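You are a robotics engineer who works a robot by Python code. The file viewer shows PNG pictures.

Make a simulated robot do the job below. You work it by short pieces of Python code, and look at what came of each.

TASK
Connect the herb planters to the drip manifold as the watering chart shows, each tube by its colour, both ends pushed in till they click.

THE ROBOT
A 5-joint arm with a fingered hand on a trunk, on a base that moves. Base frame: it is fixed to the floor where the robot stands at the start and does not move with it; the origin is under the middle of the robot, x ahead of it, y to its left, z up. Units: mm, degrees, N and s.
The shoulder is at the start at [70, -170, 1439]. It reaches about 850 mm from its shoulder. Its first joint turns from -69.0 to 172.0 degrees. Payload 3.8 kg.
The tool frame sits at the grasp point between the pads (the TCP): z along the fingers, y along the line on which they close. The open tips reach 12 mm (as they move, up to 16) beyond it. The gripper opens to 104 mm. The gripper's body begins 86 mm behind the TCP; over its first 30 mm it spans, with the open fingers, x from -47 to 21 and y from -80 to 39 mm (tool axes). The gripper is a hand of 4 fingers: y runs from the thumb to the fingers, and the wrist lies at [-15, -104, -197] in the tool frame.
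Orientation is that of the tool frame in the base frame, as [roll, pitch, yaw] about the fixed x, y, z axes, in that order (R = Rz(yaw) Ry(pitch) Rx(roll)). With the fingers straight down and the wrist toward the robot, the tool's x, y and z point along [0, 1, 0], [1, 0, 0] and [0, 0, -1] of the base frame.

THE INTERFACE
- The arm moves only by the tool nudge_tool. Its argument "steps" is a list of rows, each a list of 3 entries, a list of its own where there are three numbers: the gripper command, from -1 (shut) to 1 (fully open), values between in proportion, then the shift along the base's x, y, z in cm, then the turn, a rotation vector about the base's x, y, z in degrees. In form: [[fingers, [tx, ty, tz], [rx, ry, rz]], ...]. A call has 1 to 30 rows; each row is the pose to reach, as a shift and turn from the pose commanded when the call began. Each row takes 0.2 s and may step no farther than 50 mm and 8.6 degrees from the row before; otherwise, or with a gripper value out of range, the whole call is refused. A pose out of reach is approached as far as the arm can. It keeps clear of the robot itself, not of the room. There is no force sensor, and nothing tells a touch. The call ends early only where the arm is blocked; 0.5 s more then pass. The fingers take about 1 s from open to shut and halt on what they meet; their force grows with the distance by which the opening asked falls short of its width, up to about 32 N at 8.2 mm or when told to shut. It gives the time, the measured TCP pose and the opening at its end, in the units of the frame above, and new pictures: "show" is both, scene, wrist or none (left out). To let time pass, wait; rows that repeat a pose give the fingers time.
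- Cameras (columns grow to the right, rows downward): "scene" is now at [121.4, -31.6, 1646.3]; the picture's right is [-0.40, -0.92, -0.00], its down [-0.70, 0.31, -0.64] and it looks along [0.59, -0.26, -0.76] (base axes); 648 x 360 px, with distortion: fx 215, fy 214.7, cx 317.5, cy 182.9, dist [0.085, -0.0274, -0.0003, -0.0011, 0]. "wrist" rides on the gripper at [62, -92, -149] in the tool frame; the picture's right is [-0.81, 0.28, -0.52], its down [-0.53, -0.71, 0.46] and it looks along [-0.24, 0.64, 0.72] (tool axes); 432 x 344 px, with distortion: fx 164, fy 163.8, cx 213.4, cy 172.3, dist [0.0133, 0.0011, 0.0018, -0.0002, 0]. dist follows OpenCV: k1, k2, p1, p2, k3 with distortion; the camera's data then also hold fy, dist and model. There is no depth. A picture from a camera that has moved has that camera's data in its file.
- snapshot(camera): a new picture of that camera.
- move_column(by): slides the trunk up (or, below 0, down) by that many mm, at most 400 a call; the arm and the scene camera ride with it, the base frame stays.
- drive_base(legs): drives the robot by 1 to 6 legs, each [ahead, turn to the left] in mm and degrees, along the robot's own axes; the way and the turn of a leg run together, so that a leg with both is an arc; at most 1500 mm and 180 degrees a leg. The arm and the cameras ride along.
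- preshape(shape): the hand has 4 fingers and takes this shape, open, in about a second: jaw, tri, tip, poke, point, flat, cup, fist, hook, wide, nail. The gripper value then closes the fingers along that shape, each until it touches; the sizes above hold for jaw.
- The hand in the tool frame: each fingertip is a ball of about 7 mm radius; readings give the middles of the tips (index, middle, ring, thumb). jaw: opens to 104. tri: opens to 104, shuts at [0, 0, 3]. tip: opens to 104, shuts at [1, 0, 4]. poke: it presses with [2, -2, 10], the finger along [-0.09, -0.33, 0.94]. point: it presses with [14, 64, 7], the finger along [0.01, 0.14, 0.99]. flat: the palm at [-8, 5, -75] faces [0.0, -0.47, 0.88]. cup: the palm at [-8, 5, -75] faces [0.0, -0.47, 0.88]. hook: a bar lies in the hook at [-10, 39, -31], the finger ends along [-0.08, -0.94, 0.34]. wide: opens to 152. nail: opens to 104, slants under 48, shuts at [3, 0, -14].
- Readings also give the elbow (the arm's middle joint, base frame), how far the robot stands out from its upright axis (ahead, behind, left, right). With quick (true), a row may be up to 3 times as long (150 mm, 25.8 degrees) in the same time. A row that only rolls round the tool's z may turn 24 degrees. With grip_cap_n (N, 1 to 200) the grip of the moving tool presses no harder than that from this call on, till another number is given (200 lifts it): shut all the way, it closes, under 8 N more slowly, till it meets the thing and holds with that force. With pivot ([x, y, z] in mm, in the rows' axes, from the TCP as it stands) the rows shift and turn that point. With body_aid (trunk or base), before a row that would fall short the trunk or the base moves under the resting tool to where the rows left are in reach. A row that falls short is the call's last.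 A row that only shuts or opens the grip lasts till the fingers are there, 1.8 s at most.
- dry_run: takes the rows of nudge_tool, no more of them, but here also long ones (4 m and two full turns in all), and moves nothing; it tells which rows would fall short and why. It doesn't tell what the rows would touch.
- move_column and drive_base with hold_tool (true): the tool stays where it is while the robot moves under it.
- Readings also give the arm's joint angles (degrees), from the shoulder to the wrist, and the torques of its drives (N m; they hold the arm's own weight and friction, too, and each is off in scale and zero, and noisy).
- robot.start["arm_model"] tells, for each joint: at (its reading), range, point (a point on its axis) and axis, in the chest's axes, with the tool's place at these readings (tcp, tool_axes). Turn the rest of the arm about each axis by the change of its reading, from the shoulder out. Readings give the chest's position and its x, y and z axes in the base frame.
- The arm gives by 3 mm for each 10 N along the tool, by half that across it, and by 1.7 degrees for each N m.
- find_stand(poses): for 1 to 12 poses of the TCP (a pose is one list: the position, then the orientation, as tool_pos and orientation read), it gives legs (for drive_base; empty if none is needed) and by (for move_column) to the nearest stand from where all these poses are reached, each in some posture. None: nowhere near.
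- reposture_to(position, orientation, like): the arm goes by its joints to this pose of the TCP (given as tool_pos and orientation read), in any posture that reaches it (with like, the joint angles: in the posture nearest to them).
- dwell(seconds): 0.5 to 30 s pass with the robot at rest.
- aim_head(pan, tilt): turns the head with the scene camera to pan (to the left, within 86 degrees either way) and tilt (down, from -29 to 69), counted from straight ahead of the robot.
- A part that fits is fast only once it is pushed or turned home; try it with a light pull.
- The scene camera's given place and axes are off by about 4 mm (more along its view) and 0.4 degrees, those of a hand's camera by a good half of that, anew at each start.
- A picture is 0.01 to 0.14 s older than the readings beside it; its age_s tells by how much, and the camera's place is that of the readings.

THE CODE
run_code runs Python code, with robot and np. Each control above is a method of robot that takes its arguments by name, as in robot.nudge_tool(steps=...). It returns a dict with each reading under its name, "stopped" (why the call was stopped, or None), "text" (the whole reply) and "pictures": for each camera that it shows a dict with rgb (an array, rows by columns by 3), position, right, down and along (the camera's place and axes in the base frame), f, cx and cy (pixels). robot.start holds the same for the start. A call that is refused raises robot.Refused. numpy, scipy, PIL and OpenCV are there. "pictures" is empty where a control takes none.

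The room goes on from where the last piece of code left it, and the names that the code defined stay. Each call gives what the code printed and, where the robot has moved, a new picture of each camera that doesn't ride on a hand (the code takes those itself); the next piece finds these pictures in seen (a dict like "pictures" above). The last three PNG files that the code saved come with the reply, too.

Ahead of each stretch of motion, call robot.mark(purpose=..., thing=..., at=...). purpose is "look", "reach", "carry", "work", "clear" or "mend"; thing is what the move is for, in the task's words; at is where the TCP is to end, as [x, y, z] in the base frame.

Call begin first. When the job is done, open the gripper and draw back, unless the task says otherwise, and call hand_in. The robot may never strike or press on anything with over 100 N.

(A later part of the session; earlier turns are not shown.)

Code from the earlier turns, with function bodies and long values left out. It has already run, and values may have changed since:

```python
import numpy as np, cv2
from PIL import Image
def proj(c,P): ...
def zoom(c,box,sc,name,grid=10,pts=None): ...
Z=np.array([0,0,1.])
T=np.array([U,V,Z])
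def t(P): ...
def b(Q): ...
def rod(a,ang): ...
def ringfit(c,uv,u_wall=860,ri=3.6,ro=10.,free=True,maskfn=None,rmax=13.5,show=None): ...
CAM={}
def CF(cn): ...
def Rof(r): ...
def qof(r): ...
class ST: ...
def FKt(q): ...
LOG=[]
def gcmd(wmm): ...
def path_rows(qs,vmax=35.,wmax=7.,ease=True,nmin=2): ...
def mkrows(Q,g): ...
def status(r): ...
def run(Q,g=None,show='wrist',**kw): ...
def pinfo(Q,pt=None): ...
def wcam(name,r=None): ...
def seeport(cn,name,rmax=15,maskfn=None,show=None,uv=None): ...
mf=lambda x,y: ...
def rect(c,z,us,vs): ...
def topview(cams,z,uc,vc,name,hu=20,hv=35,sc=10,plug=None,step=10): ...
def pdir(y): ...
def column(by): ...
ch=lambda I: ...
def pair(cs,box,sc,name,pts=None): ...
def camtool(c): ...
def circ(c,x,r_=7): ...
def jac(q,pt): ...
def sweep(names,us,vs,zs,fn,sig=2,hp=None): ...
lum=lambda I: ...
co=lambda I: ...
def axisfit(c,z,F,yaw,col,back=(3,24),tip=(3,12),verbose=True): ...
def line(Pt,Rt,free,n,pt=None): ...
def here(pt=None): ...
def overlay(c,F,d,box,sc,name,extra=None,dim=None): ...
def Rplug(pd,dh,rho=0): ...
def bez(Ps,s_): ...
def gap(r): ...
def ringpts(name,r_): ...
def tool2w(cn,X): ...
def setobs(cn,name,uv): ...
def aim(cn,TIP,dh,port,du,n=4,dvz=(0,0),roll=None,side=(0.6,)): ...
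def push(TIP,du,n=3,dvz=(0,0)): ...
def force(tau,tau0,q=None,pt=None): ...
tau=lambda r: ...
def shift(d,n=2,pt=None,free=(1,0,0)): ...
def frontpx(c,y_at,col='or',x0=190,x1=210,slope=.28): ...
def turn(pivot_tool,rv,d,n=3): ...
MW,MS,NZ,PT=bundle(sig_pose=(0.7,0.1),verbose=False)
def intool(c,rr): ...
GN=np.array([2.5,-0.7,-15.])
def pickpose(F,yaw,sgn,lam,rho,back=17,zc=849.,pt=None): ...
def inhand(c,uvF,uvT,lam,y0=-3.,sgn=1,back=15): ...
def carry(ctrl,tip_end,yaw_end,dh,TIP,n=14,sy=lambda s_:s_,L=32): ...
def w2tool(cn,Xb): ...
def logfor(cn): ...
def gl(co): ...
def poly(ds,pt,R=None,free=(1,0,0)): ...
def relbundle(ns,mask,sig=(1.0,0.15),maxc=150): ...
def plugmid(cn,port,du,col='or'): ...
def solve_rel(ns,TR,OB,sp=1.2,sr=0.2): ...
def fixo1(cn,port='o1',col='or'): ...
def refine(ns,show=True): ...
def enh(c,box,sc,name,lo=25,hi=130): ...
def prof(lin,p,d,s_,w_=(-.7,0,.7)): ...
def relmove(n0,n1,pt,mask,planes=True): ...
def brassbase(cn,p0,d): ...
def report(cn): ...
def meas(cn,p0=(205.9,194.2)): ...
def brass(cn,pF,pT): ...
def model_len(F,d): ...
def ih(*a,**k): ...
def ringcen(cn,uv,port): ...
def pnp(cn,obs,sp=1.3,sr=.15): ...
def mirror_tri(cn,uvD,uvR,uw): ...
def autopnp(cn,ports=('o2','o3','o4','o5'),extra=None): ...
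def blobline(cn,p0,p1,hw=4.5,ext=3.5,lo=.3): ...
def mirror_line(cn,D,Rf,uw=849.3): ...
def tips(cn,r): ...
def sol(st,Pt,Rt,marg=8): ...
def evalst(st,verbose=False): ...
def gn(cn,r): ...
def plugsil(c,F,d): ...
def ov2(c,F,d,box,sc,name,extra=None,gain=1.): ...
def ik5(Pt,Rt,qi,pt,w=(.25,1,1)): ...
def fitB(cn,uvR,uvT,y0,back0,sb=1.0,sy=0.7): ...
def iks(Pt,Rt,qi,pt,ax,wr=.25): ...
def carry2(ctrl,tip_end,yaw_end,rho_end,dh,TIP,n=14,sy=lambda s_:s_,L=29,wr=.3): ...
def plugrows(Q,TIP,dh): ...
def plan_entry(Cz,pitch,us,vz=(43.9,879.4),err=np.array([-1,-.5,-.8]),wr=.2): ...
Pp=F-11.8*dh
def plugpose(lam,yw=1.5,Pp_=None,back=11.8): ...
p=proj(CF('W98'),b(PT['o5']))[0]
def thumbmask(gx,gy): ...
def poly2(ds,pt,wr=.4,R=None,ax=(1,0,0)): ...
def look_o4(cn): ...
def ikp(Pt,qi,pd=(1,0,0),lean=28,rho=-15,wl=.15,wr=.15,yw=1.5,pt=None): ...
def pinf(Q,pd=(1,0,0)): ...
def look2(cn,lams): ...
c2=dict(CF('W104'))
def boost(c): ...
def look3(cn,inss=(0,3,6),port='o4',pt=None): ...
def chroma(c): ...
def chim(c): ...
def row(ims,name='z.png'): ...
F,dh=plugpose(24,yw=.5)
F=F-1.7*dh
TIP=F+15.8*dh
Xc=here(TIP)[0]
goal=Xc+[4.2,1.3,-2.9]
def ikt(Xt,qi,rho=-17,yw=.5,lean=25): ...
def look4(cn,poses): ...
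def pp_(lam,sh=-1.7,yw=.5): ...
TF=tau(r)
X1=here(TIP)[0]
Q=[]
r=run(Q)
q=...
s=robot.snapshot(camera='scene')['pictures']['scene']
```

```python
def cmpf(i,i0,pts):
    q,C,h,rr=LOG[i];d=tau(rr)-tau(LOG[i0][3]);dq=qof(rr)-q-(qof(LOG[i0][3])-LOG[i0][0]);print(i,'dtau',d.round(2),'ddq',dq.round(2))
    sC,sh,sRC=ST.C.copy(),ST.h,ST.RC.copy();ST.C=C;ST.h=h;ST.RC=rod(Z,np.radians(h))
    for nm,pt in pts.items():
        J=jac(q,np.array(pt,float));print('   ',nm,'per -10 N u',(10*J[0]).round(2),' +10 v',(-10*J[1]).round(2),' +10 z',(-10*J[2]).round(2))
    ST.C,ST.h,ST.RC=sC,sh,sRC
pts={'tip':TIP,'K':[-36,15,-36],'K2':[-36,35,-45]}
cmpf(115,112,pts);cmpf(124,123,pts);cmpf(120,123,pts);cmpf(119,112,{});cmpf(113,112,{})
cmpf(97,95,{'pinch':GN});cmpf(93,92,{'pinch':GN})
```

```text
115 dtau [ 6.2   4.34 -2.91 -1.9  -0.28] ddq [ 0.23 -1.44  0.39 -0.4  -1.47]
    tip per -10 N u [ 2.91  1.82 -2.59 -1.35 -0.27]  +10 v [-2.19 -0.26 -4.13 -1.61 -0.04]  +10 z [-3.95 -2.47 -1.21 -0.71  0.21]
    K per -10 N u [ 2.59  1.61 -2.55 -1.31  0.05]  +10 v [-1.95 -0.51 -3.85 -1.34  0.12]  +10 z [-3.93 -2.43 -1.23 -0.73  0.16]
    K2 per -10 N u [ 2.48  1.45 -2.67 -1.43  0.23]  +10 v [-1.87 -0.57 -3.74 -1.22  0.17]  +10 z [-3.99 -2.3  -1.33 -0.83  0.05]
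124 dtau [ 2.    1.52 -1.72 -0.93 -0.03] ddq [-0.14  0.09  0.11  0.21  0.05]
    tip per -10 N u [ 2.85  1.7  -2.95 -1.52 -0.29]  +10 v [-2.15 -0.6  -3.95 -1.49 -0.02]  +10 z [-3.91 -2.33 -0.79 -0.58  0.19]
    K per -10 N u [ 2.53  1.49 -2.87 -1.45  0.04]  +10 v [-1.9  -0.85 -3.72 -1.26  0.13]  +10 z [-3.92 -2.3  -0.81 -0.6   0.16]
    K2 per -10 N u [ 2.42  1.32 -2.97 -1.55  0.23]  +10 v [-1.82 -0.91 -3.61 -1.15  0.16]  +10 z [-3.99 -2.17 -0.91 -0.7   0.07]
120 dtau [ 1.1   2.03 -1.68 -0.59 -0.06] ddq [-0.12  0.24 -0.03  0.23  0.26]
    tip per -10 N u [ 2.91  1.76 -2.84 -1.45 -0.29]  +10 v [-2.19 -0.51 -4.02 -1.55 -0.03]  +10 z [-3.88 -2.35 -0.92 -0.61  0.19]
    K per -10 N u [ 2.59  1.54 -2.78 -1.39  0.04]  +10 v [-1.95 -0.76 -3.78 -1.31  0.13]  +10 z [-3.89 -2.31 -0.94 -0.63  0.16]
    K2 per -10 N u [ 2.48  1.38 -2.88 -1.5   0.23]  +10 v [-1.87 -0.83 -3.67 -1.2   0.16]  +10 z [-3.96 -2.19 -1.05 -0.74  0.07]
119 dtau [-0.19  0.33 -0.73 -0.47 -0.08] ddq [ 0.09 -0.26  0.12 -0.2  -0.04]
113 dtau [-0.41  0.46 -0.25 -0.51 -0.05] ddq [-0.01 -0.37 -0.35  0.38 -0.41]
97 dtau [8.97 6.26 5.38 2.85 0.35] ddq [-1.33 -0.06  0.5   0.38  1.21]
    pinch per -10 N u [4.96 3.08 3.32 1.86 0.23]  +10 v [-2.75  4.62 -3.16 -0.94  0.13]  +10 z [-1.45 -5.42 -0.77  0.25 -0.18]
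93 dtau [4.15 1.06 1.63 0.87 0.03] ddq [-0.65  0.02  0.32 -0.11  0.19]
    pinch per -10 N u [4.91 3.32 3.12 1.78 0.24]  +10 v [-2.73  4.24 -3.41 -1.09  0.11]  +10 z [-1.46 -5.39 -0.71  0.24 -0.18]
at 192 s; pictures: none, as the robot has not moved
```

```python
F,dh=pp_(23,-2.2);TIP=F+15.8*dh;Xc=here(TIP)[0];print(Xc,ST.C)
Cs=ST.C.copy();err=np.array([-2.2,0,-3.2])
for Cz in (1252,1256,1260,1264):
    ST.C=np.array([Cs[0],Cs[1],Cz]);print(Cz)
    for rho in (-12,-17):
        q=ikt(PT['o4']+[-2.5,-.6,.3]-err,ST.q,rho=rho,lean=37);q2=ikt(PT['o4']+[2.5,-.6,.3]-err,q,rho=rho,lean=37);plugrows([q,q2],TIP,dh);pinf([q2])
ST.C=Cs.copy()
```

```text
[854.91839064  44.22377844 883.27945702] [ 245.2   48.2 1240. ]
1252
[849.  43. 883.] yaw -1.6 pitch 7.8 rho -12 cam [702. -64. 946.] q [-38.  82.  97.  13.  32.]
[854.  43. 883.] yaw -2.4 pitch 11.3 rho -12 cam [702. -62. 937.] q [-36.  79.  97.  11.  27.]
[828.8  44.3 877.9] skew 0.5 lean 34.5 rho -12.0 mid [814.  33. 922.] ring [821.  29. 937.] cam [702. -62. 937.] q [-36.4  79.4  97.3  10.6  27.4]
[849.  43. 883.] yaw -2.2 pitch 7.3 rho -17 cam [703. -69. 938.] q [-36.  78.  94.  18.  31.]
[854.  43. 883.] yaw -3.1 pitch 10.0 rho -17 cam [704. -67. 931.] q [-35.  76.  94.  17.  28.]
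[828.7  44.6 878.5] skew 0.5 lean 33.4 rho -17.0 mid [814.  29. 921.] ring [822.  24. 936.] cam [704. -67. 931.] q [-34.6  76.4  94.2  16.6  28.1]
1256
[849.  43. 883.] yaw -2.3 pitch 10.8 rho -12 cam [698. -62. 939.] q [-37.  79.  98.  11.  27.]
[854.  43. 883.] yaw -3.0 pitch 14.0 rho -12 cam [699. -60. 930.] q [-35.  76.  98.   9.  23.]
[829.1  44.6 876.8] skew 0.5 lean 37.3 rho -12.0 mid [812.  33. 920.] ring [819.  29. 936.] cam [699. -60. 930.] q [-35.2  76.3  97.6   9.1  23.2]
[849.  43. 883.] yaw -2.9 pitch 9.5 rho -17 cam [699. -67. 932.] q [-35.  76.  95.  17.  28.]
[854.  43. 883.] yaw -3.7 pitch 12.0 rho -17 cam [701. -65. 925.] q [-34.  74.  94.  15.  25.]
[828.9  44.9 877.6] skew 0.5 lean 35.6 rho -17.0 mid [813.  30. 920.] ring [820.  25. 935.] cam [701. -65. 925.] q [-33.8  74.1  94.4  15.4  25. ]
1260
[849.  43. 883.] yaw -2.9 pitch 13.4 rho -12 cam [694. -60. 932.] q [-36.  76.  98.   9.  23.]
[854.  43. 883.] yaw -3.6 pitch 16.3 rho -12 cam [696. -59. 924.] q [-34.  73.  98.   8.  19.]
[829.4  44.8 875.8] skew 0.5 lean 39.7 rho -12.1 mid [810.  34. 918.] ring [816.  30. 934.] cam [696. -59. 924.] q [-34.2  73.4  97.7   8.1  19.3]
[849.  43. 883.] yaw -3.5 pitch 11.5 rho -17 cam [696. -66. 927.] q [-34.  74.  95.  15.  25.]
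[854.  43. 883.] yaw -4.3 pitch 13.9 rho -17 cam [698. -64. 920.] q [-33.  72.  94.  15.  22.]
[829.1  45.2 876.8] skew 0.5 lean 37.6 rho -17.0 mid [812.  30. 919.] ring [818.  25. 934.] cam [698. -64. 920.] q [-33.   71.8  94.5  14.5  21.9]
1264
[849.  43. 883.] yaw -3.4 pitch 15.8 rho -12 cam [692. -59. 925.] q [-35.  73.  98.   8.  19.]
[854.  43. 883.] yaw -4.1 pitch 18.3 rho -12 cam [694. -58. 918.] q [-33.  71.  98.   7.  16.]
[829.6  45.  874.9] skew 0.5 lean 41.7 rho -12.1 mid [809.  34. 917.] ring [815.  30. 933.] cam [694. -58. 918.] q [-33.2  70.8  97.5   7.5  15.8]
[849.  43. 883.] yaw -4.2 pitch 13.4 rho -17 cam [694. -64. 922.] q [-34.  72.  95.  15.  22.]
[854.  43. 883.] yaw -4.9 pitch 15.7 rho -17 cam [696. -62. 915.] q [-32.  70.  94.  14.  19.]
[829.3  45.4 876. ] skew 0.5 lean 39.4 rho -17.0 mid [810.  31. 917.] ring [817.  25. 933.] cam [696. -62. 915.] q [-32.2  69.6  94.4  13.9  18.9]
at 192 s; pictures: none, as the robot has not moved
```

```python
robot.mark(purpose='mend',thing='blue tube right plug, steeper lean at outlet 4',at=b([829,46,868]).round().tolist())
X1=here(TIP)[0];q=ST.q;Q=[]
for d,rho in (((-4,-.3,0),-17),((-8.5,-.6,-2),-16),((-10,-.8,-8),-15),((-10,-.8,-13),-14)):
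    q=ikt(X1+d,q,rho=rho,lean=33);Q.append(q)
plugrows(Q,TIP,dh)
r=run(Q)
r=column(20)
goal=PT['o4']+[-3,-.6,.3]-err;X1=here(TIP)[0];q=ST.q;Q=[]
for s_ in (.4,.8,1):
    q=ikt(X1+(goal-X1)*s_,q,rho=-14,lean=37);Q.append(q)
plugrows(Q,TIP,dh)
r=run(Q);c=wcam('W111',r);look4('W111',[pp_(23,-2.2),pp_(27,-2.2)])
```

```text
[851.  44. 883.] yaw -0.6 pitch 2.1 rho -17 cam [714. -72. 951.] q [-37.  84.  93.  22.  39.]
[846.  44. 881.] yaw -0.1 pitch 0.4 rho -16 cam [712. -73. 955.] q [-39.  86.  93.  23.  41.]
[845.  43. 875.] yaw -0.7 pitch 2.6 rho -15 cam [707. -70. 946.] q [-39.  84.  94.  20.  38.]
[845.  43. 870.] yaw -1.4 pitch 5.7 rho -14 cam [701. -67. 935.] q [-38.  82.  96.  16.  34.]
t 192.9 stop None | tcp [825.9  46.5 855.8] err [-3.   0.1 -3.6] rot err [-0.8  0.5  0.2] | w 6.3 tips [2.3, 10.1, -12.9] [3.9, -12.2, -14.3]
   q [-38.8  82.6  96.3  15.2  34. ] dq [-0.68  0.53  0.58 -0.71  0.31] tau [ 4.85 11.58  1.66  0.24  0.02]
t 193.8 stop None | tcp [824.8  46.7 875.5] err [-4.2  0.3 -3.9] rot err [-0.54  0.46  0.14] | w 6.4 tips [2.3, 10.1, -12.9] [3.9, -12.2, -14.3]
   q [-38.8  82.4  96.4  15.1  33.9] dq [-0.68  0.33  0.68 -0.81  0.21] tau [ 5.4  12.42  1.23  0.31  0.06]
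   chest [245.2, 47.3, 1258.6] [ 245.2   48.2 1260. ]
[846.  43. 887.] yaw -2.1 pitch 8.4 rho -14 cam [699. -65. 945.] q [-37.  79.  96.  14.  30.]
[848.  43. 884.] yaw -2.8 pitch 11.0 rho -14 cam [696. -64. 936.] q [-36.  77.  97.  12.  26.]
[848.  43. 883.] yaw -3.1 pitch 12.3 rho -14 cam [695. -63. 931.] q [-35.  76.  97.  12.  24.]
t 194.8 stop None | tcp [831.1  45.8 868.4] err [-2.6 -0.9 -1.8] rot err [-0.41  0.58 -0.05] | w 6.4 tips [2.3, 10.1, -12.9] [3.9, -12.2, -14.3]
   q [-35.9  75.9  97.4  10.7  24.8] dq [-0.47  0.39  0.72 -1.08  0.46] tau [ 4.42 12.51  1.46  0.42  0.07]
W111 [-0.09 -0.74  0.38  0.03 -0.   -0.  ] res px [-0.   -0.03] [693.5 -60.6 930.2]
tip [[846.0, 44.8, 879.6], [845.8, 42.5, 880.9], [845.8, 43.7, 881.5]] fused [845.2  44.3 879.9] dir [ 0.98 -0.05  0.2 ] cmd [848.2  43.3 882.9]
tip [[846.4, 45.2, 877.9], [846.1, 42.9, 879.2], [846.1, 44.1, 879.8]] fused [845.5  44.7 878.2] dir [ 0.99 -0.04  0.13] cmd [848.5  43.7 881.2]
at 195 s; pictures: scene, z.png
```

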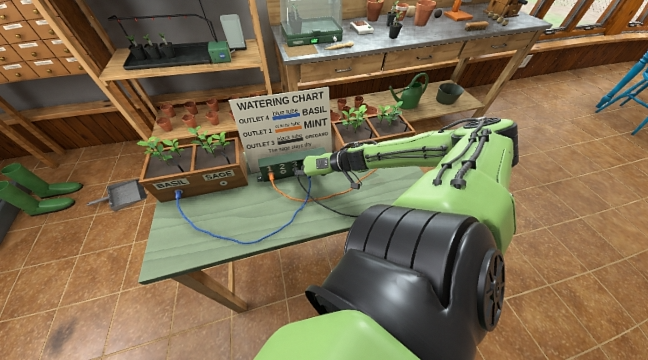

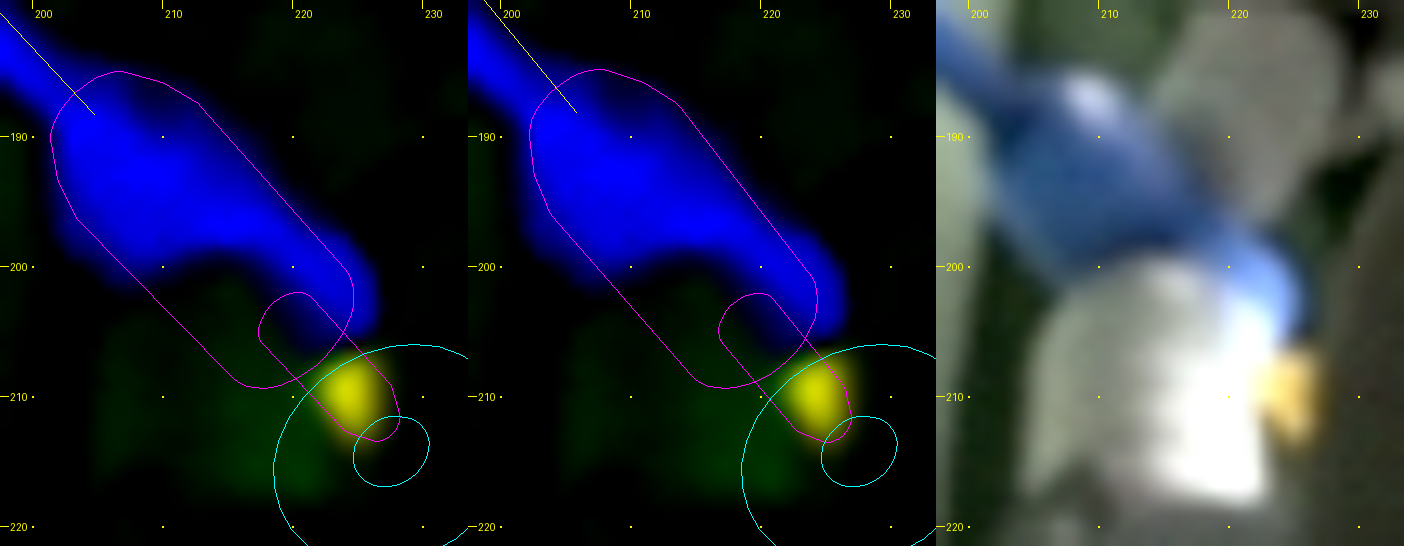

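```python
robot.mark(purpose='work',thing='blue tube right plug into outlet 4',at=b([837,46,868]).round().tolist())
F,dh=pp_(24.5,-2.2);TIP=F+15.8*dh
TF=tau(r);X1=here(TIP)[0];q=ST.q;Q=[]
for d in ((2,-.7,.7),(4.2,-.8,.9),(6.4,-.8,1.)):
    q=ikt(X1+d,q,rho=-14,lean=39);Q.append(q)
plugrows(Q,TIP,dh)
r=run(Q);c=wcam('W112',r);force(tau(r),TF);look4('W112',[pp_(22,-2.2),pp_(26,-2.2)])
```

```text
[850.  43. 883.] yaw -2.8 pitch 11.2 rho -14 cam [697. -63. 931.] q [-35.  75.  96.  12.  24.]
[853.  43. 883.] yaw -3.1 pitch 12.3 rho -14 cam [698. -63. 928.] q [-35.  74.  96.  11.  23.]
[855.  43. 883.] yaw -3.4 pitch 13.4 rho -14 cam [698. -62. 925.] q [-34.  74.  96.  11.  21.]
t 195.9 stop None | tcp [837.9  47.3 868.9] err [-2.8  1.2 -1.7] rot err [-0.51  0.25 -0.04] | w 7.0 tips [3.6, 10.8, -12.9] [3.9, -12.2, -14.3]
   q [-34.4  73.8  97.   10.   21.4] dq [-0.45  0.28  0.78 -1.02  0.12] tau [ 5.13 12.3   1.29 -0.04 -0.1 ]
F on hand [-7.5 -4.7  5.1] +- [3.2 3.6 3.7] resid [-0.63 -0.48  0.43 -0.02 -0.11]
W112 [-1.12 -0.3   0.22  0.01 -0.04  0.02] res px [-0.04 -0.01] [695.5 -59.6 923.7]
tip [[851.2, 44.4, 881.2], [851.7, 43.7, 882.6], [851.7, 43.4, 883.0]] fused [851.   44.2 881.3] dir [ 0.96 -0.06  0.27] cmd [854.4  42.4 884.3]
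tip [[851.6, 44.8, 879.6], [852.1, 44.1, 880.9], [852.1, 43.8, 881.4]] fused [851.4  44.6 879.6] dir [ 0.98 -0.05  0.2 ] cmd [854.9  42.8 882.6]
at 196 s; pictures: scene, z.png
```

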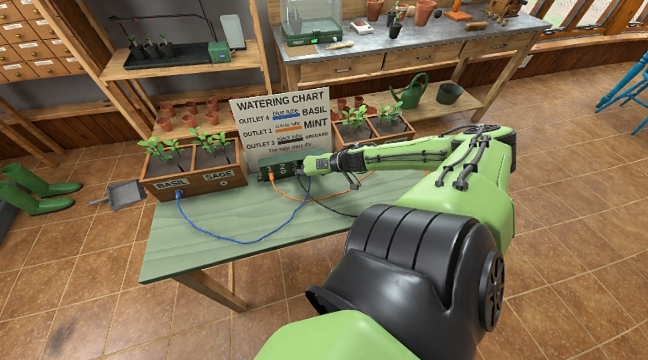

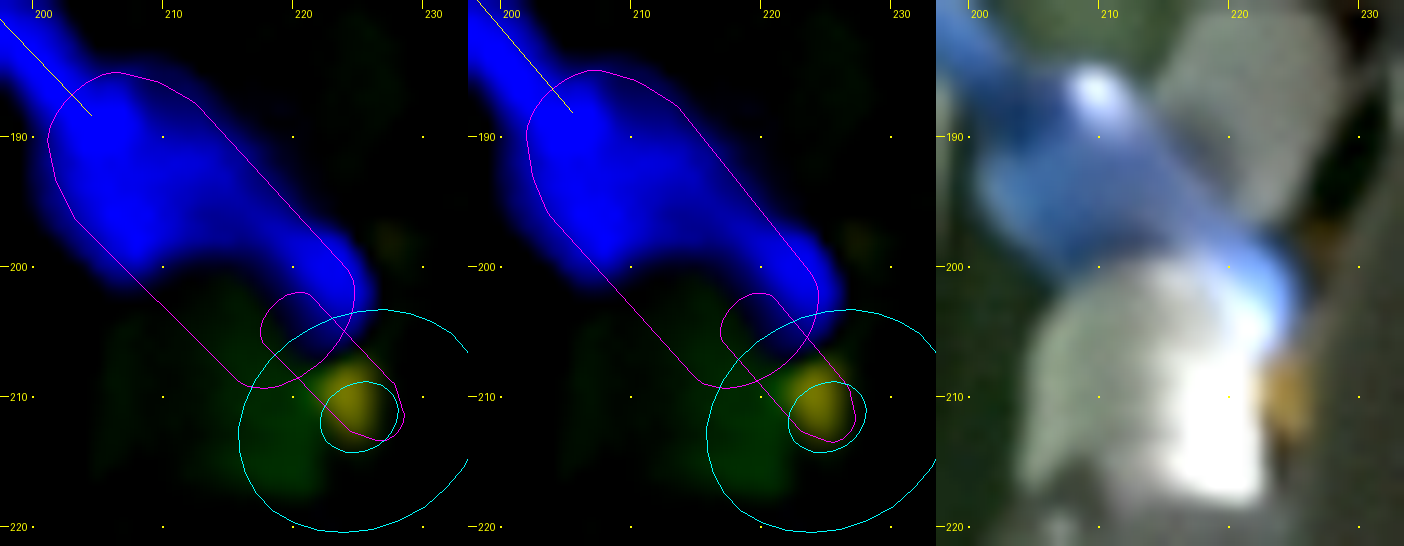

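```python
r=column(5.5);c=wcam('W113');force(tau(r),TF);look3('W113')
```

```text
t 196.6 stop None | tcp [836.9  46.7 874.1] err [-3.8  0.6 -2. ] rot err [-0.45  0.54 -0.13] | w 6.1 tips [3.6, 10.8, -12.9] [3.9, -12.2, -14.3]
   q [-34.5  73.7  97.   10.   21.4] dq [-0.55  0.18  0.78 -1.02  0.12] tau [ 4.820e+00  1.352e+01  1.980e+00  2.300e-01 -1.000e-02]
   chest [244.8, 47.9, 1265.7] [ 245.2   48.2 1265.5]
F on hand [-3.9 -2.4  1.5] +- [3.2 3.6 3.7] resid [-0.73  0.6   0.68 -0.04 -0.02]
W113 [-1.69  0.52 -0.18 -0.02 -0.06  0.03] res px [-0.06  0.02] [696.2 -59.5 928.3]
pinch cam/tcp/joints [[827.7, 45.6, 878.6], [826.3, 44.8, 881.0], [826.4, 44.6, 880.7]] [826.8  45.  880.1] cmd [830.1  44.1 882.9]
at 197 s; pictures: scene, z.png
```

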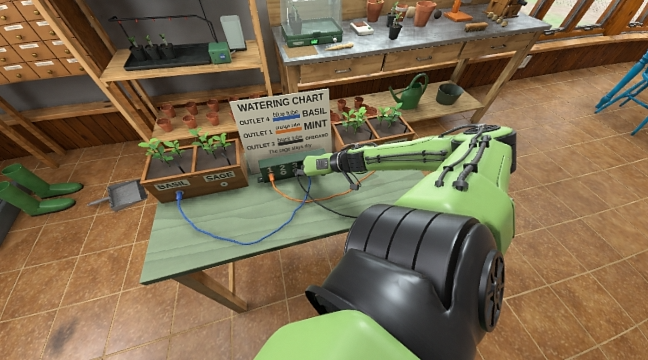

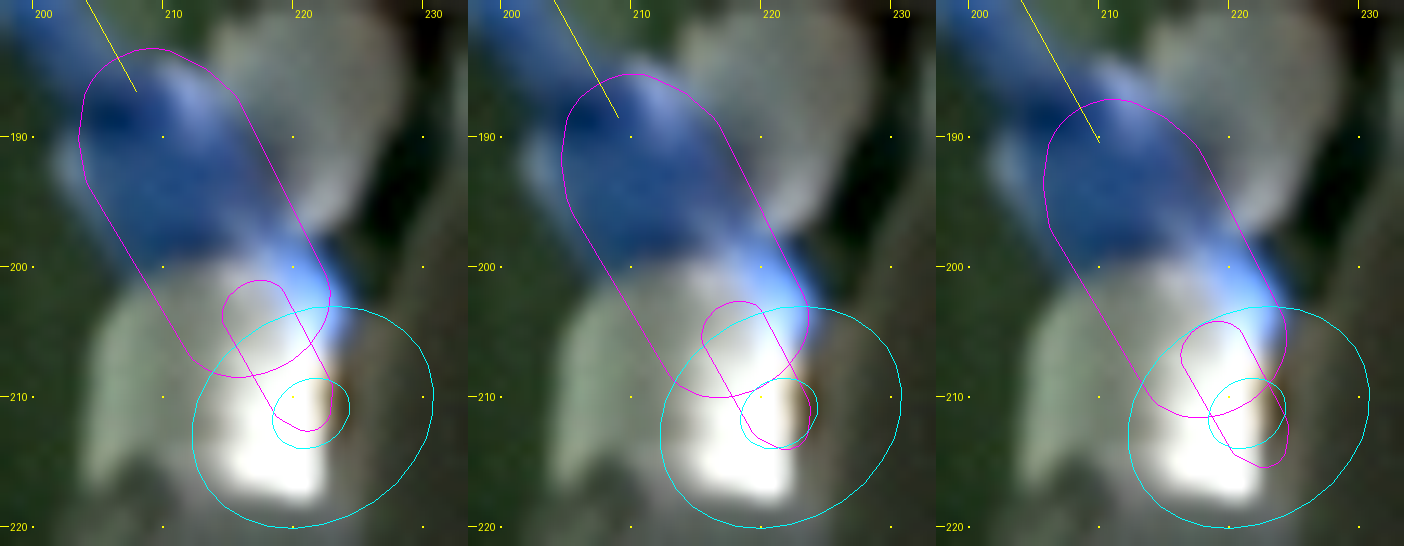

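```python
X0=here(Pp)[0];q=ST.q;Q=[];TF=np.array([4.6,12.5,1.46,.40,.05])
for d in ((1.5,-1,1.2),(3.3,-1.4,1.8),(5.2,-1.7,2.),(7,-1.9,2.2)):
    q=ikp(X0+d,q,lean=41,rho=-14,wl=.06,wr=.3,yw=.5);Q.append(q)
pinf(Q)
r=run(Q);c=wcam('W114',r);force(tau(r),TF,pt=Pp);look3('W114',(3,6,9))
```

```text
[831.6  43.1 884.1] skew 0.5 lean 38.1 rho -14.0 mid [814.  30. 926.] ring [820.  26. 942.] cam [700. -63. 932.] q [-34.   73.9  95.9  11.4  21.8]
[833.4  42.7 884.7] skew 0.5 lean 38.5 rho -14.0 mid [815.  30. 927.] ring [822.  26. 943.] cam [701. -63. 932.] q [-33.7  73.8  95.7  11.4  21.5]
[835.3  42.4 884.9] skew 0.5 lean 39.1 rho -14.0 mid [817.  30. 927.] ring [823.  25. 943.] cam [703. -63. 931.] q [-33.4  73.4  95.6  11.3  20.8]
[837.1  42.2 885.1] skew 0.5 lean 39.7 rho -14.0 mid [818.  30. 927.] ring [824.  25. 943.] cam [704. -63. 930.] q [-33.   73.   95.4  11.2  20.2]
t 197.7 stop None | tcp [842.9  44.8 877. ] err [-5.   0.7 -1.5] rot err [-0.12  0.19 -0.22] | w 6.6 tips [3.4, 10.0, -12.9] [4.9, -12.0, -15.4]
   q [-33.4  72.4  96.2  10.1  19.8] dq [-0.4  -0.56  0.8  -1.07 -0.37] tau [ 7.21 13.63  0.51 -0.18 -0.1 ]
F on hand [-8.  -3.2  1.7] +- [2.3 3.  3.1] resid [ 0.09  0.01 -0.04 -0.    0.02]
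W114 [-0.54  0.33 -0.15 -0.01 -0.02  0.01] res px [-0.02  0.01] [698.2 -60.1 927.7]
pinch cam/tcp/joints [[831.7, 44.3, 882.1], [832.1, 43.0, 883.6], [832.1, 43.2, 880.9]] [831.9  43.5 882.2] cmd [837.1  42.2 885.1]
at 198 s; pictures: scene, z.png
```

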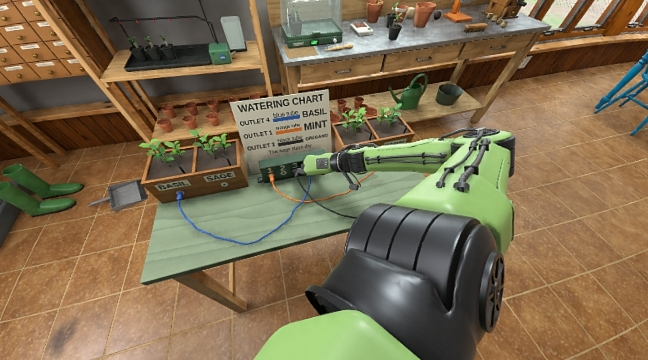

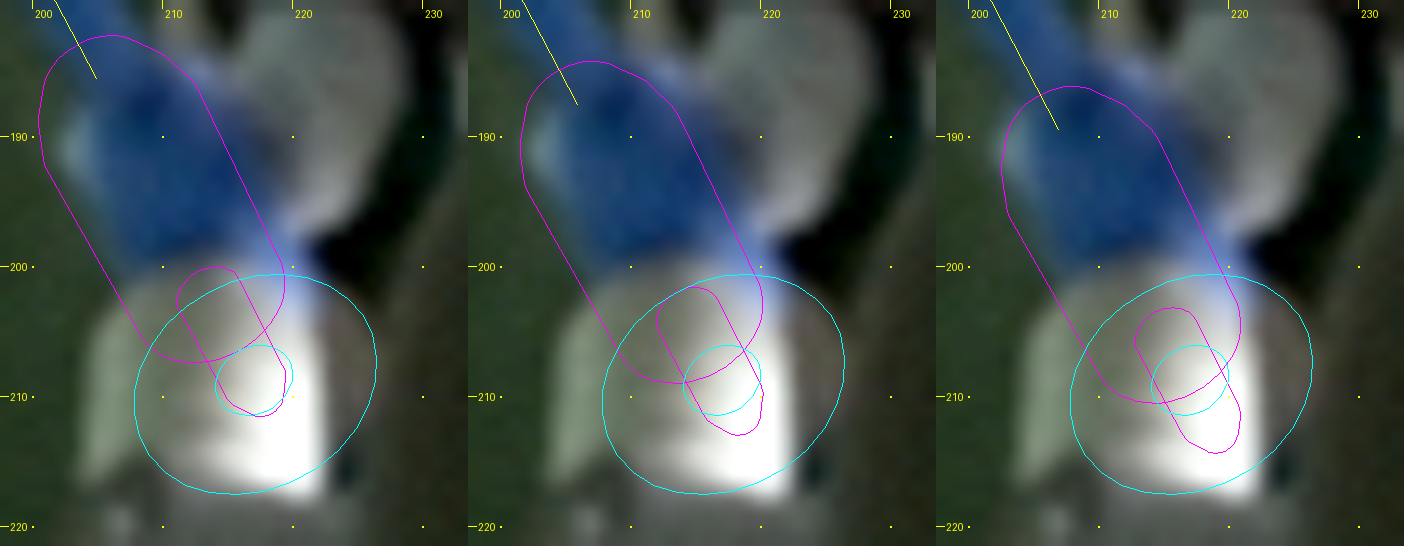

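```python
X0=here(Pp)[0];q=ST.q
q=ikp(X0+[-3,.8,-.8],q,lean=39,rho=-14,wl=.06,wr=.3,yw=.5);Q=[q,q];G=[-1,gcmd(21)]
P,R=FKt(q);Xg=P+R@GN;goal=np.array([815.0,43.9,879.8])-np.array([-2.5,0,-2.5]);print(Xg,goal)
for s_,sz in ((.3,.1),(.7,.6),(1,1)):
    q=ikp(Xg+(goal-Xg)*[s_,sz,sz],q,lean=37,rho=-16,wl=.06,wr=.3,yw=0,pt=GN);Q.append(q);G.append(gcmd(21))
pinf(Q)
```

```text
[833.38523351  41.9396819  887.25526287] [817.5  43.9 882.3]
[834.1  43.  884.3] skew 0.5 lean 39.0 rho -14.0 mid [815.  30. 926.] ring [822.  26. 942.] cam [701. -62. 930.] q [-33.4  73.3  95.7  11.2  20.8]
[834.1  43.  884.3] skew 0.5 lean 39.0 rho -14.0 mid [815.  30. 926.] ring [822.  26. 942.] cam [701. -62. 930.] q [-33.4  73.3  95.7  11.2  20.8]
[829.2  43.3 883.8] skew 0.0 lean 37.0 rho -16.0 mid [812.  29. 926.] ring [819.  24. 941.] cam [700. -66. 930.] q [-33.8  73.3  94.6  14.5  22.6]
[822.8  44.3 881.3] skew -0.0 lean 35.8 rho -16.0 mid [807.  30. 924.] ring [814.  25. 939.] cam [695. -66. 930.] q [-34.6  73.7  95.2  14.6  23.4]
[818.   45.1 879.3] skew -0.0 lean 34.9 rho -16.0 mid [802.  31. 922.] ring [810.  26. 937.] cam [691. -66. 930.] q [-35.3  73.9  95.6  14.6  23.9]
at 198 s; pictures: none, as the robot has not moved
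```

```python
robot.mark(purpose='reach',thing='shoulder of the blue tube right plug',at=b([826,46,868]).round().tolist())
r=run(Q,g=G,grip_cap_n=22);c=wcam('W115',r);look3('W115',(6,8,10),pt=GN)
zoom(boost(CF('W115')),(180,150,260,250),9,'z2.png')
```

```text
t 199.9 stop None | tcp [824.7  49.1 870.6] err [-3.4  1.6 -1.4] rot err [-0.59  0.31  0.06] | w 21.0 tips [2.3, 18.4, -13.3] [3.4, -17.9, -15.6]
   q [-35.8  74.2  96.5  13.4  23.9] dq [-0.55  0.25  0.87 -1.18 -0.04] tau [ 3.32 12.62  1.71  0.45  0.04]
W115 [-0.03  0.4  -0.21 -0.02 -0.    0.  ] res px [-0.    0.01] [689.3 -62.9 929.4]
pinch cam/tcp/joints [[815.0, 46.0, 879.4], [814.1, 45.6, 880.9], [814.1, 44.6, 880.4]] [814.4  45.4 880.2] cmd [817.5  43.9 882.3]
at 200 s; pictures: scene, z.png, z2.png
```

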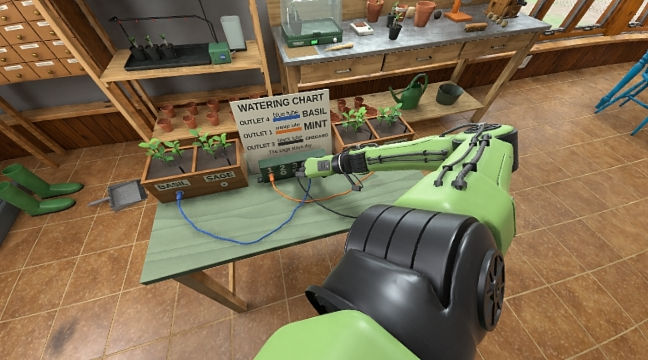

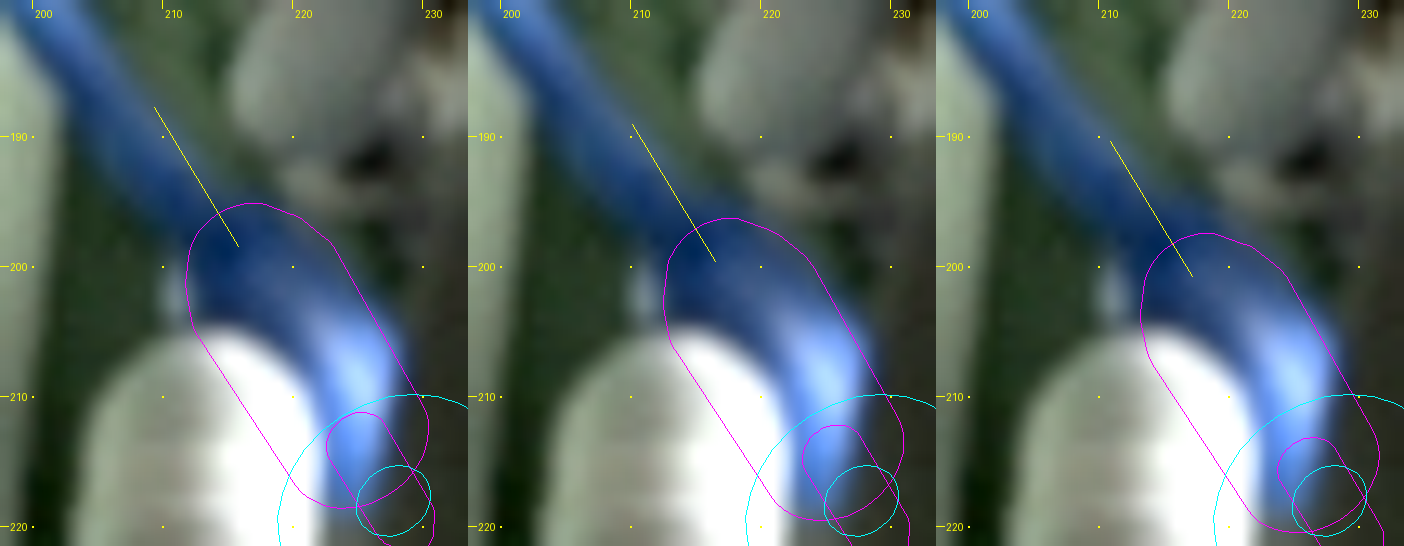

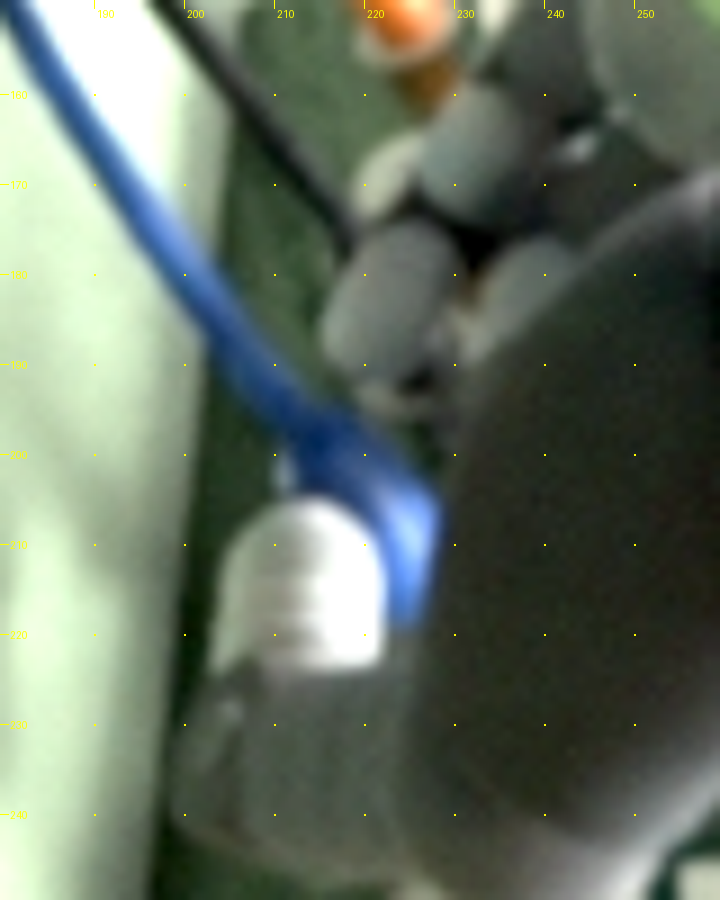

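```python
robot.mark(purpose='work',thing='click the blue plug into outlet 4',at=b([833,46,868]).round().tolist())
TF=np.array([4.6,12.5,1.46,.40,.05])
X0=here(GN)[0]+[-.3,-1.3,-.5];q=ikp(X0,ST.q,lean=37,rho=-16,wl=.06,wr=.3,yw=0,pt=GN)
r=run([q,q],g=[gcmd(21),-1],grip_cap_n=22);print('gap',gap(r));c=wcam('W116',r);gn('W116',r)
assert 16<gap(r)<21.5
q=ST.q;Q=[]
for s_ in (.15,.35,.55,.75,.9,1):
    q=ikp(X0+np.array([16,-1.8,1.5])*s_,q,lean=40,rho=-16,wl=.06,wr=.3,yw=-3*s_,pt=GN);Q.append(q)
pinf(Q)
r=run(Q,grip_cap_n=32);c=wcam('W117',r);print('gap',gap(r));force(tau(r),TF,pt=GN);look3('W117',(9,12,15.8),pt=GN)
```

```text
t 201.3 stop None | tcp [824.2  47.2 868.6] err [-3.6  0.9 -2.9] rot err [-0.38  0.68 -0.06] | w 7.7 tips [3.4, 9.8, -12.4] [3.4, -12.4, -15.7]
   q [-36.   74.6  96.2  14.1  24.7] dq [-0.57  0.46  0.81 -0.88  0.45] tau [ 3.97 11.98  1.2  -0.1  -0.08]
gap 22.200000000000003
GN tcp/cam/joints [[813.7, 43.6, 879.1], [814.6, 43.9, 879.5], [813.8, 43.9, 880.8]] mean [814.   43.8 879.8] cmd [817.2  42.6 881.8]
Traceback (most recent call last):
  File "code203", line 5, in <module>
    assert 16<gap(r)<21.5
           ^^^^^^^^^^^^^^
AssertionError
at 201 s; pictures: scene
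```

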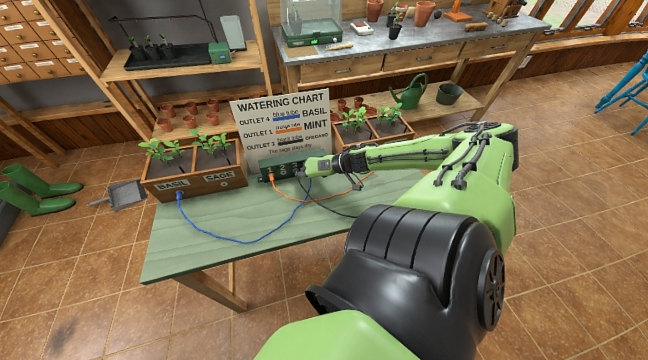

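```python
look3('W116',(6,8,10),pt=GN);zoom(boost(CF('W116')),(195,175,240,225),16,'z2.png',grid=5)
print([(i,round(gap(LOG[i][3]),1)) for i in range(38,70) if 'fingertips' in LOG[i][3]])
```

```text
W116 [-0.65 -0.29  0.22  0.01 -0.02  0.01] res px [-0.02 -0.01] [689.4 -65.3 929.5]
pinch cam/tcp/joints [[814.3, 44.2, 878.8], [813.7, 43.6, 879.1], [813.8, 43.9, 880.8]] [813.9  43.9 879.5] cmd [817.2  42.6 881.8]
[(38, 23.3), (39, 23.3), (40, 23.5), (41, 23.5), (42, 22.5), (43, 20.6), (44, 19.4), (45, 21.1), (46, 20.6), (47, 36.9), (48, 36.9), (49, 19.9), (50, 17.8), (51, 17.6), (52, 40.5), (53, 40.3), (54, 40.3), (55, 40.3), (56, 39.3), (57, 27.8), (58, 23.5), (59, 21.4), (60, 21.4), (61, 22.3), (62, 21.2), (63, 21.9), (64, 19.6), (65, 20.0), (66, 19.9), (67, 19.9), (68, 19.9), (69, 19.9)]
at 201 s; pictures: z.png, z2.png
```

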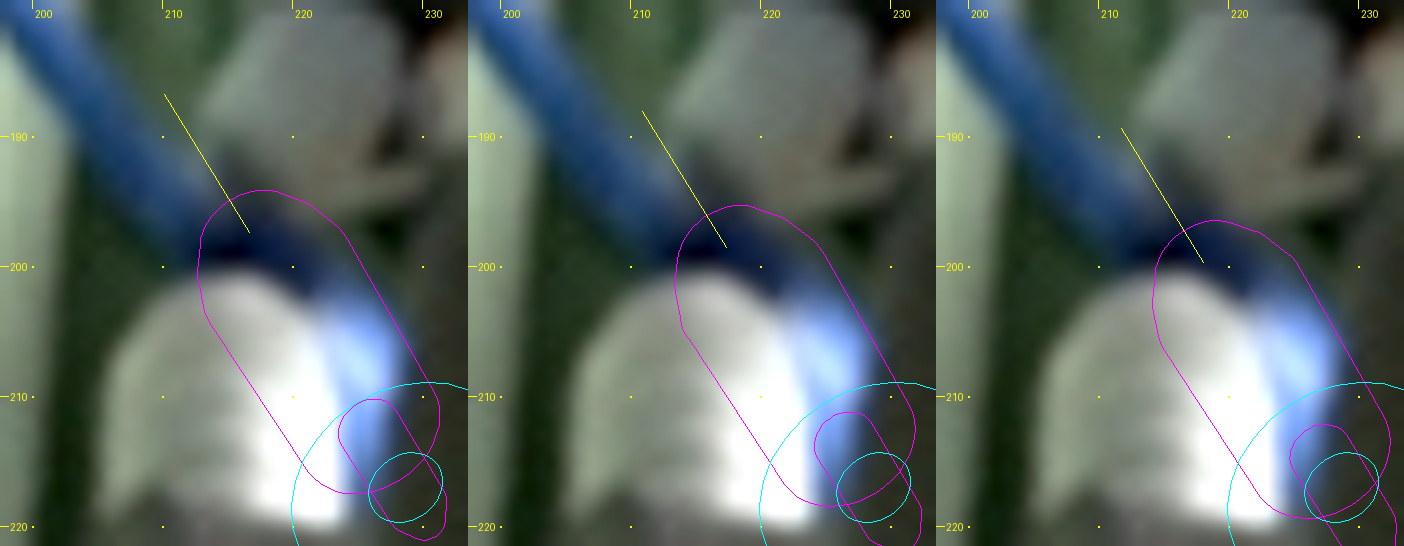

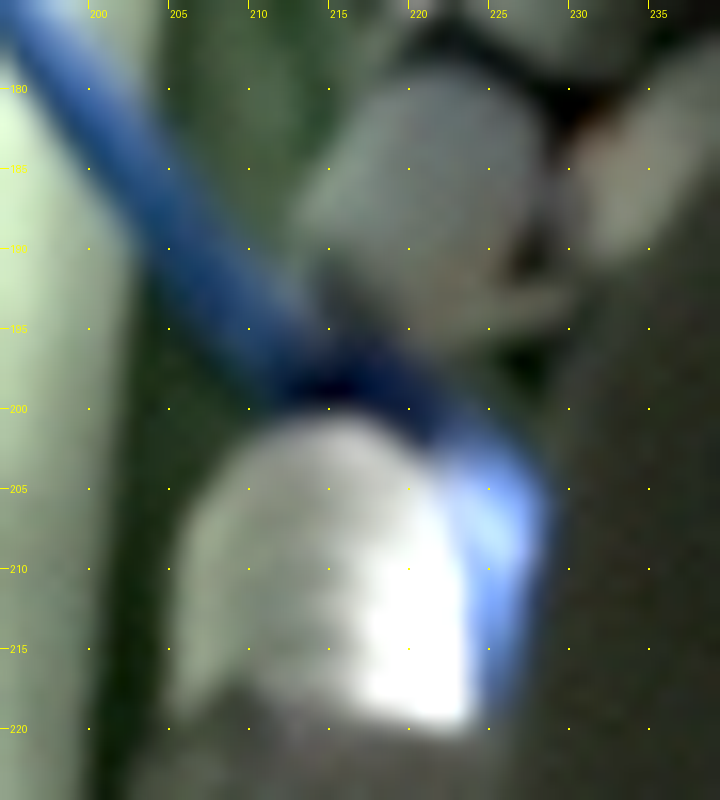

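```python
X0=here(GN)[0];q=ST.q;Q=[]
for s_ in (.12,.3,.5,.7,.88,1):
    q=ikp(X0+np.array([16,-1.8,1.7])*s_,q,lean=40,rho=-16,wl=.06,wr=.3,yw=-3*s_,pt=GN);Q.append(q)
pinf(Q)
r=run(Q,grip_cap_n=32);c=wcam('W117',r);print('gap',gap(r));force(tau(r),TF,pt=GN);look3('W117',(9,12,15.8),pt=GN)
```

```text
[819.6  43.6 879. ] skew -0.4 lean 35.5 rho -16.0 mid [804.  29. 922.] ring [811.  24. 937.] cam [693. -67. 928.] q [-35.   73.6  95.1  15.1  23.2]
[822.6  43.3 879.4] skew -0.9 lean 36.7 rho -16.0 mid [806.  29. 922.] ring [813.  24. 937.] cam [695. -68. 926.] q [-34.4  72.9  94.7  15.4  21.5]
[825.8  42.9 879.7] skew -1.5 lean 38.2 rho -16.0 mid [808.  28. 921.] ring [815.  23. 937.] cam [698. -69. 923.] q [-33.7  72.   94.2  15.7  19.7]
[829.1  42.5 880.1] skew -2.1 lean 39.6 rho -16.0 mid [810.  28. 921.] ring [816.  23. 937.] cam [700. -70. 919.] q [-33.   71.1  93.6  16.2  17.9]
[832.   42.2 880.4] skew -2.6 lean 40.8 rho -16.0 mid [812.  27. 921.] ring [818.  22. 937.] cam [702. -71. 916.] q [-32.3  70.3  93.1  16.6  16.3]
[834.   42.  880.6] skew -3.0 lean 41.7 rho -16.0 mid [813.  27. 921.] ring [819.  22. 937.] cam [704. -71. 915.] q [-31.9  69.8  92.7  16.9  15.2]
t 202.9 stop None | tcp [834.8  47.5 872.9] err [-10.2   2.8  -1.8] rot err [-0.4   0.33  0.22] | w 6.1 tips [3.7, 9.8, -13.9] [5.4, -12.6, -15.5]
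   q [-32.6  69.5  93.9  15.9  14.9] dq [-0.71 -0.29  1.22 -1.03 -0.3 ] tau [ 9.32 16.06 -3.11 -2.   -0.54]
gap 22.4
F on hand [-18.2   1.6   0.1] +- [1.7 2.4 2.3] resid [-0.42  0.02  0.2  -0.   -0.06]
W117 [-0.17 -0.15  0.08  0.01 -0.01  0.  ] res px [-0.01 -0.01] [694.8 -67.9 913.2]
pinch cam/tcp/joints [[823.4, 44.2, 880.6], [823.1, 43.6, 881.8], [825.8, 43.8, 879.7]] [824.1  43.9 880.7] cmd [833.2  40.8 883.5]
at 203 s; pictures: scene, z.png
```

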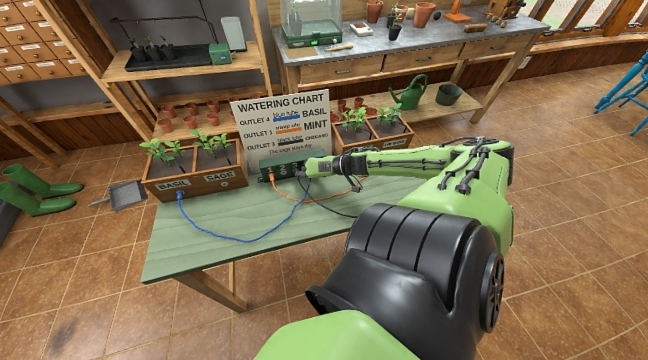

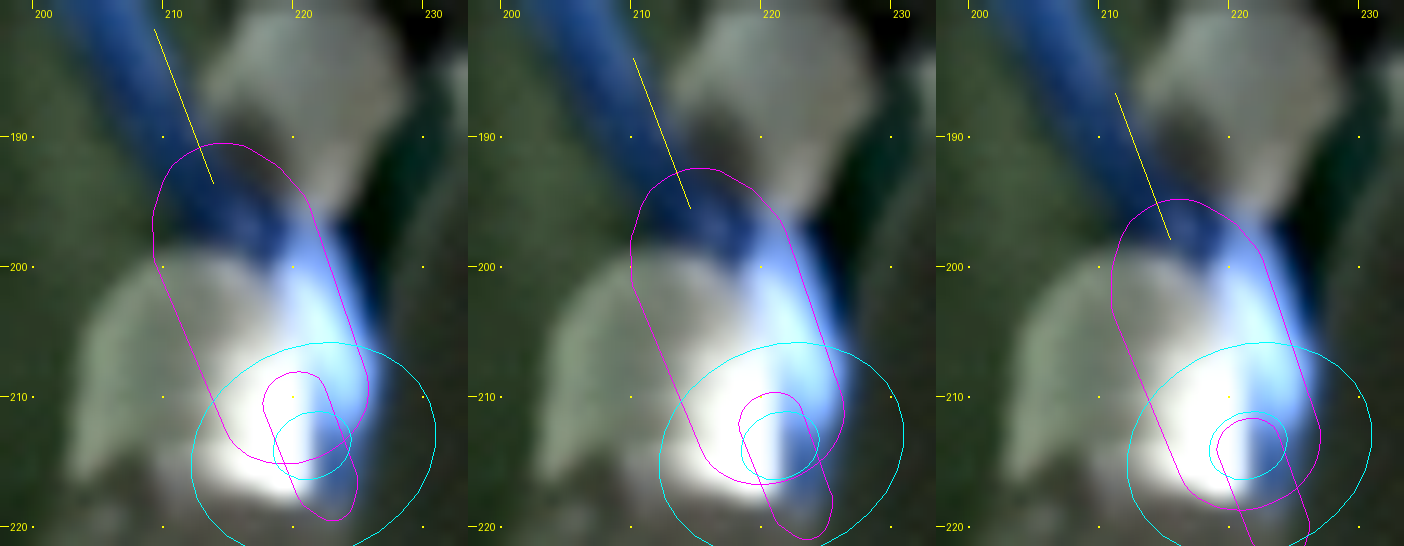

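```python
robot.mark(purpose='clear',thing='blue tube right plug',at=b([815,35,915]).round().tolist())
X0=here(GN)[0];q=ST.q;Q=[];G=[]
for d,yw,g in (((-5,1,-.7),-2,-1),((-9.5,2,-1.3),-.5,-1),((-9.5,2,-1.3),-.5,gcmd(26)),((-12,2,6),0,gcmd(26)),((-17,0,22),0,gcmd(26)),((-25,-6,42),0,gcmd(26))):
    q=ikp(X0+d,q,lean=35,rho=-15,wl=.04,wr=.3,yw=yw,pt=GN);Q.append(q);G.append(g)
pinf(Q)
```

```text
[828.9  43.  879.9] skew -2.0 lean 39.9 rho -15.0 mid [810.  29. 921.] ring [816.  24. 937.] cam [699. -68. 920.] q [-33.3  71.5  94.4  14.7  17.6]
[824.3  43.9 879.2] skew -0.5 lean 37.7 rho -15.0 mid [807.  30. 921.] ring [814.  26. 937.] cam [695. -65. 926.] q [-34.3  72.8  95.5  13.4  20.7]
[824.3  43.9 879.2] skew -0.5 lean 37.7 rho -15.0 mid [807.  30. 921.] ring [814.  26. 937.] cam [695. -65. 926.] q [-34.3  72.8  95.5  13.4  20.7]
[821.6  43.9 886.5] skew -0.0 lean 33.1 rho -15.0 mid [808.  30. 930.] ring [816.  25. 945.] cam [698. -67. 943.] q [-36.1  77.3  95.6  14.8  27.4]
[816.   42.  902.5] skew -0.0 lean 22.6 rho -15.1 mid [811.  27. 948.] ring [821.  23. 961.] cam [709. -74. 979.] q [-39.8  86.4  93.1  22.6  40.8]
[807.3  35.9 922.6] skew -0.0 lean 9.8 rho -15.3 mid [812.  21. 968.] ring [826.  18. 978.] cam [ 726.  -86. 1019.] q [-43.   94.4  87.8  35.6  53.9]
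at 203 s; pictures: none, as the robot has not moved
```

```python
r=run(Q[:5],g=G[:5]);c=wcam('W118',r);NZ.pop('W118',None)
autopnp('W118',ports=('o5',))
c2=boost(CF('W118'));p=proj(c2,b(PT['o4']))[0];print(p)
ov2(c2,b(PT['o4']),T.T@np.array([1.,0,0]),(int(p[0])-35,int(p[1])-35,int(p[0])+20,int(p[1])+20),14,'z.png',extra=[ringpts('o4',11)])
zoom(c2,(int(p[0])-35,int(p[1])-35,int(p[0])+20,int(p[1])+20),14,'z2.png')
```

```text
Traceback (most recent call last):
  File "code207", line 1, in <module>
    r=run(Q[:5],g=G[:5]);c=wcam('W118',r);NZ.pop('W118',None)
  File "code18", line 28, in run
    r=robot.nudge_tool(steps=rows,show=show,**kw);ST.q=np.array(Q[-1]);ST.g=rows[-1][0];ST.r=r;LOG.append((ST.q.copy(),ST.C.copy(),ST.h,{k:v for k,v in r.items() if k!='pictures'}))
Refused: row 5 steps farther than a row can; nothing moved
at 203 s; pictures: scene
```

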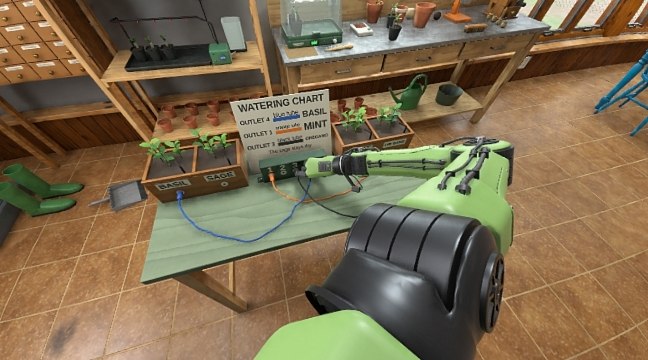

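```python
r=run(Q[:3],g=G[:3]);c=wcam('W118',r);look3('W118',(9,12,15.8),pt=GN);print(tau(r))
zoom(boost(CF('W118')),(195,175,245,230),15,'z2.png',grid=5)
```

```text
t 204.7 stop None | tcp [830.4  46.4 870.1] err [-4.5  0.2 -2.3] rot err [-0.62  0.41 -0.16] | w 25.6 tips [3.4, 20.1, -13.3] [1.3, -21.1, -15.7]
   q [-34.8  73.1  96.3  12.1  21. ] dq [-0.54  0.34  0.81 -1.28  0.28] tau [ 3.98 12.16  2.    0.37  0.03]
W118 [-0.46 -1.    0.53  0.05 -0.02  0.01] res px [-0.02 -0.03] [693.1 -63.  924.2]
pinch cam/tcp/joints [[821.8, 44.2, 878.3], [819.3, 43.1, 880.0], [821.0, 43.0, 880.4]] [820.7  43.4 879.6] cmd [823.7  42.8 882.2]
[ 3.98 12.16  2.    0.37  0.03]
at 205 s; pictures: scene, z.png, z2.png
```

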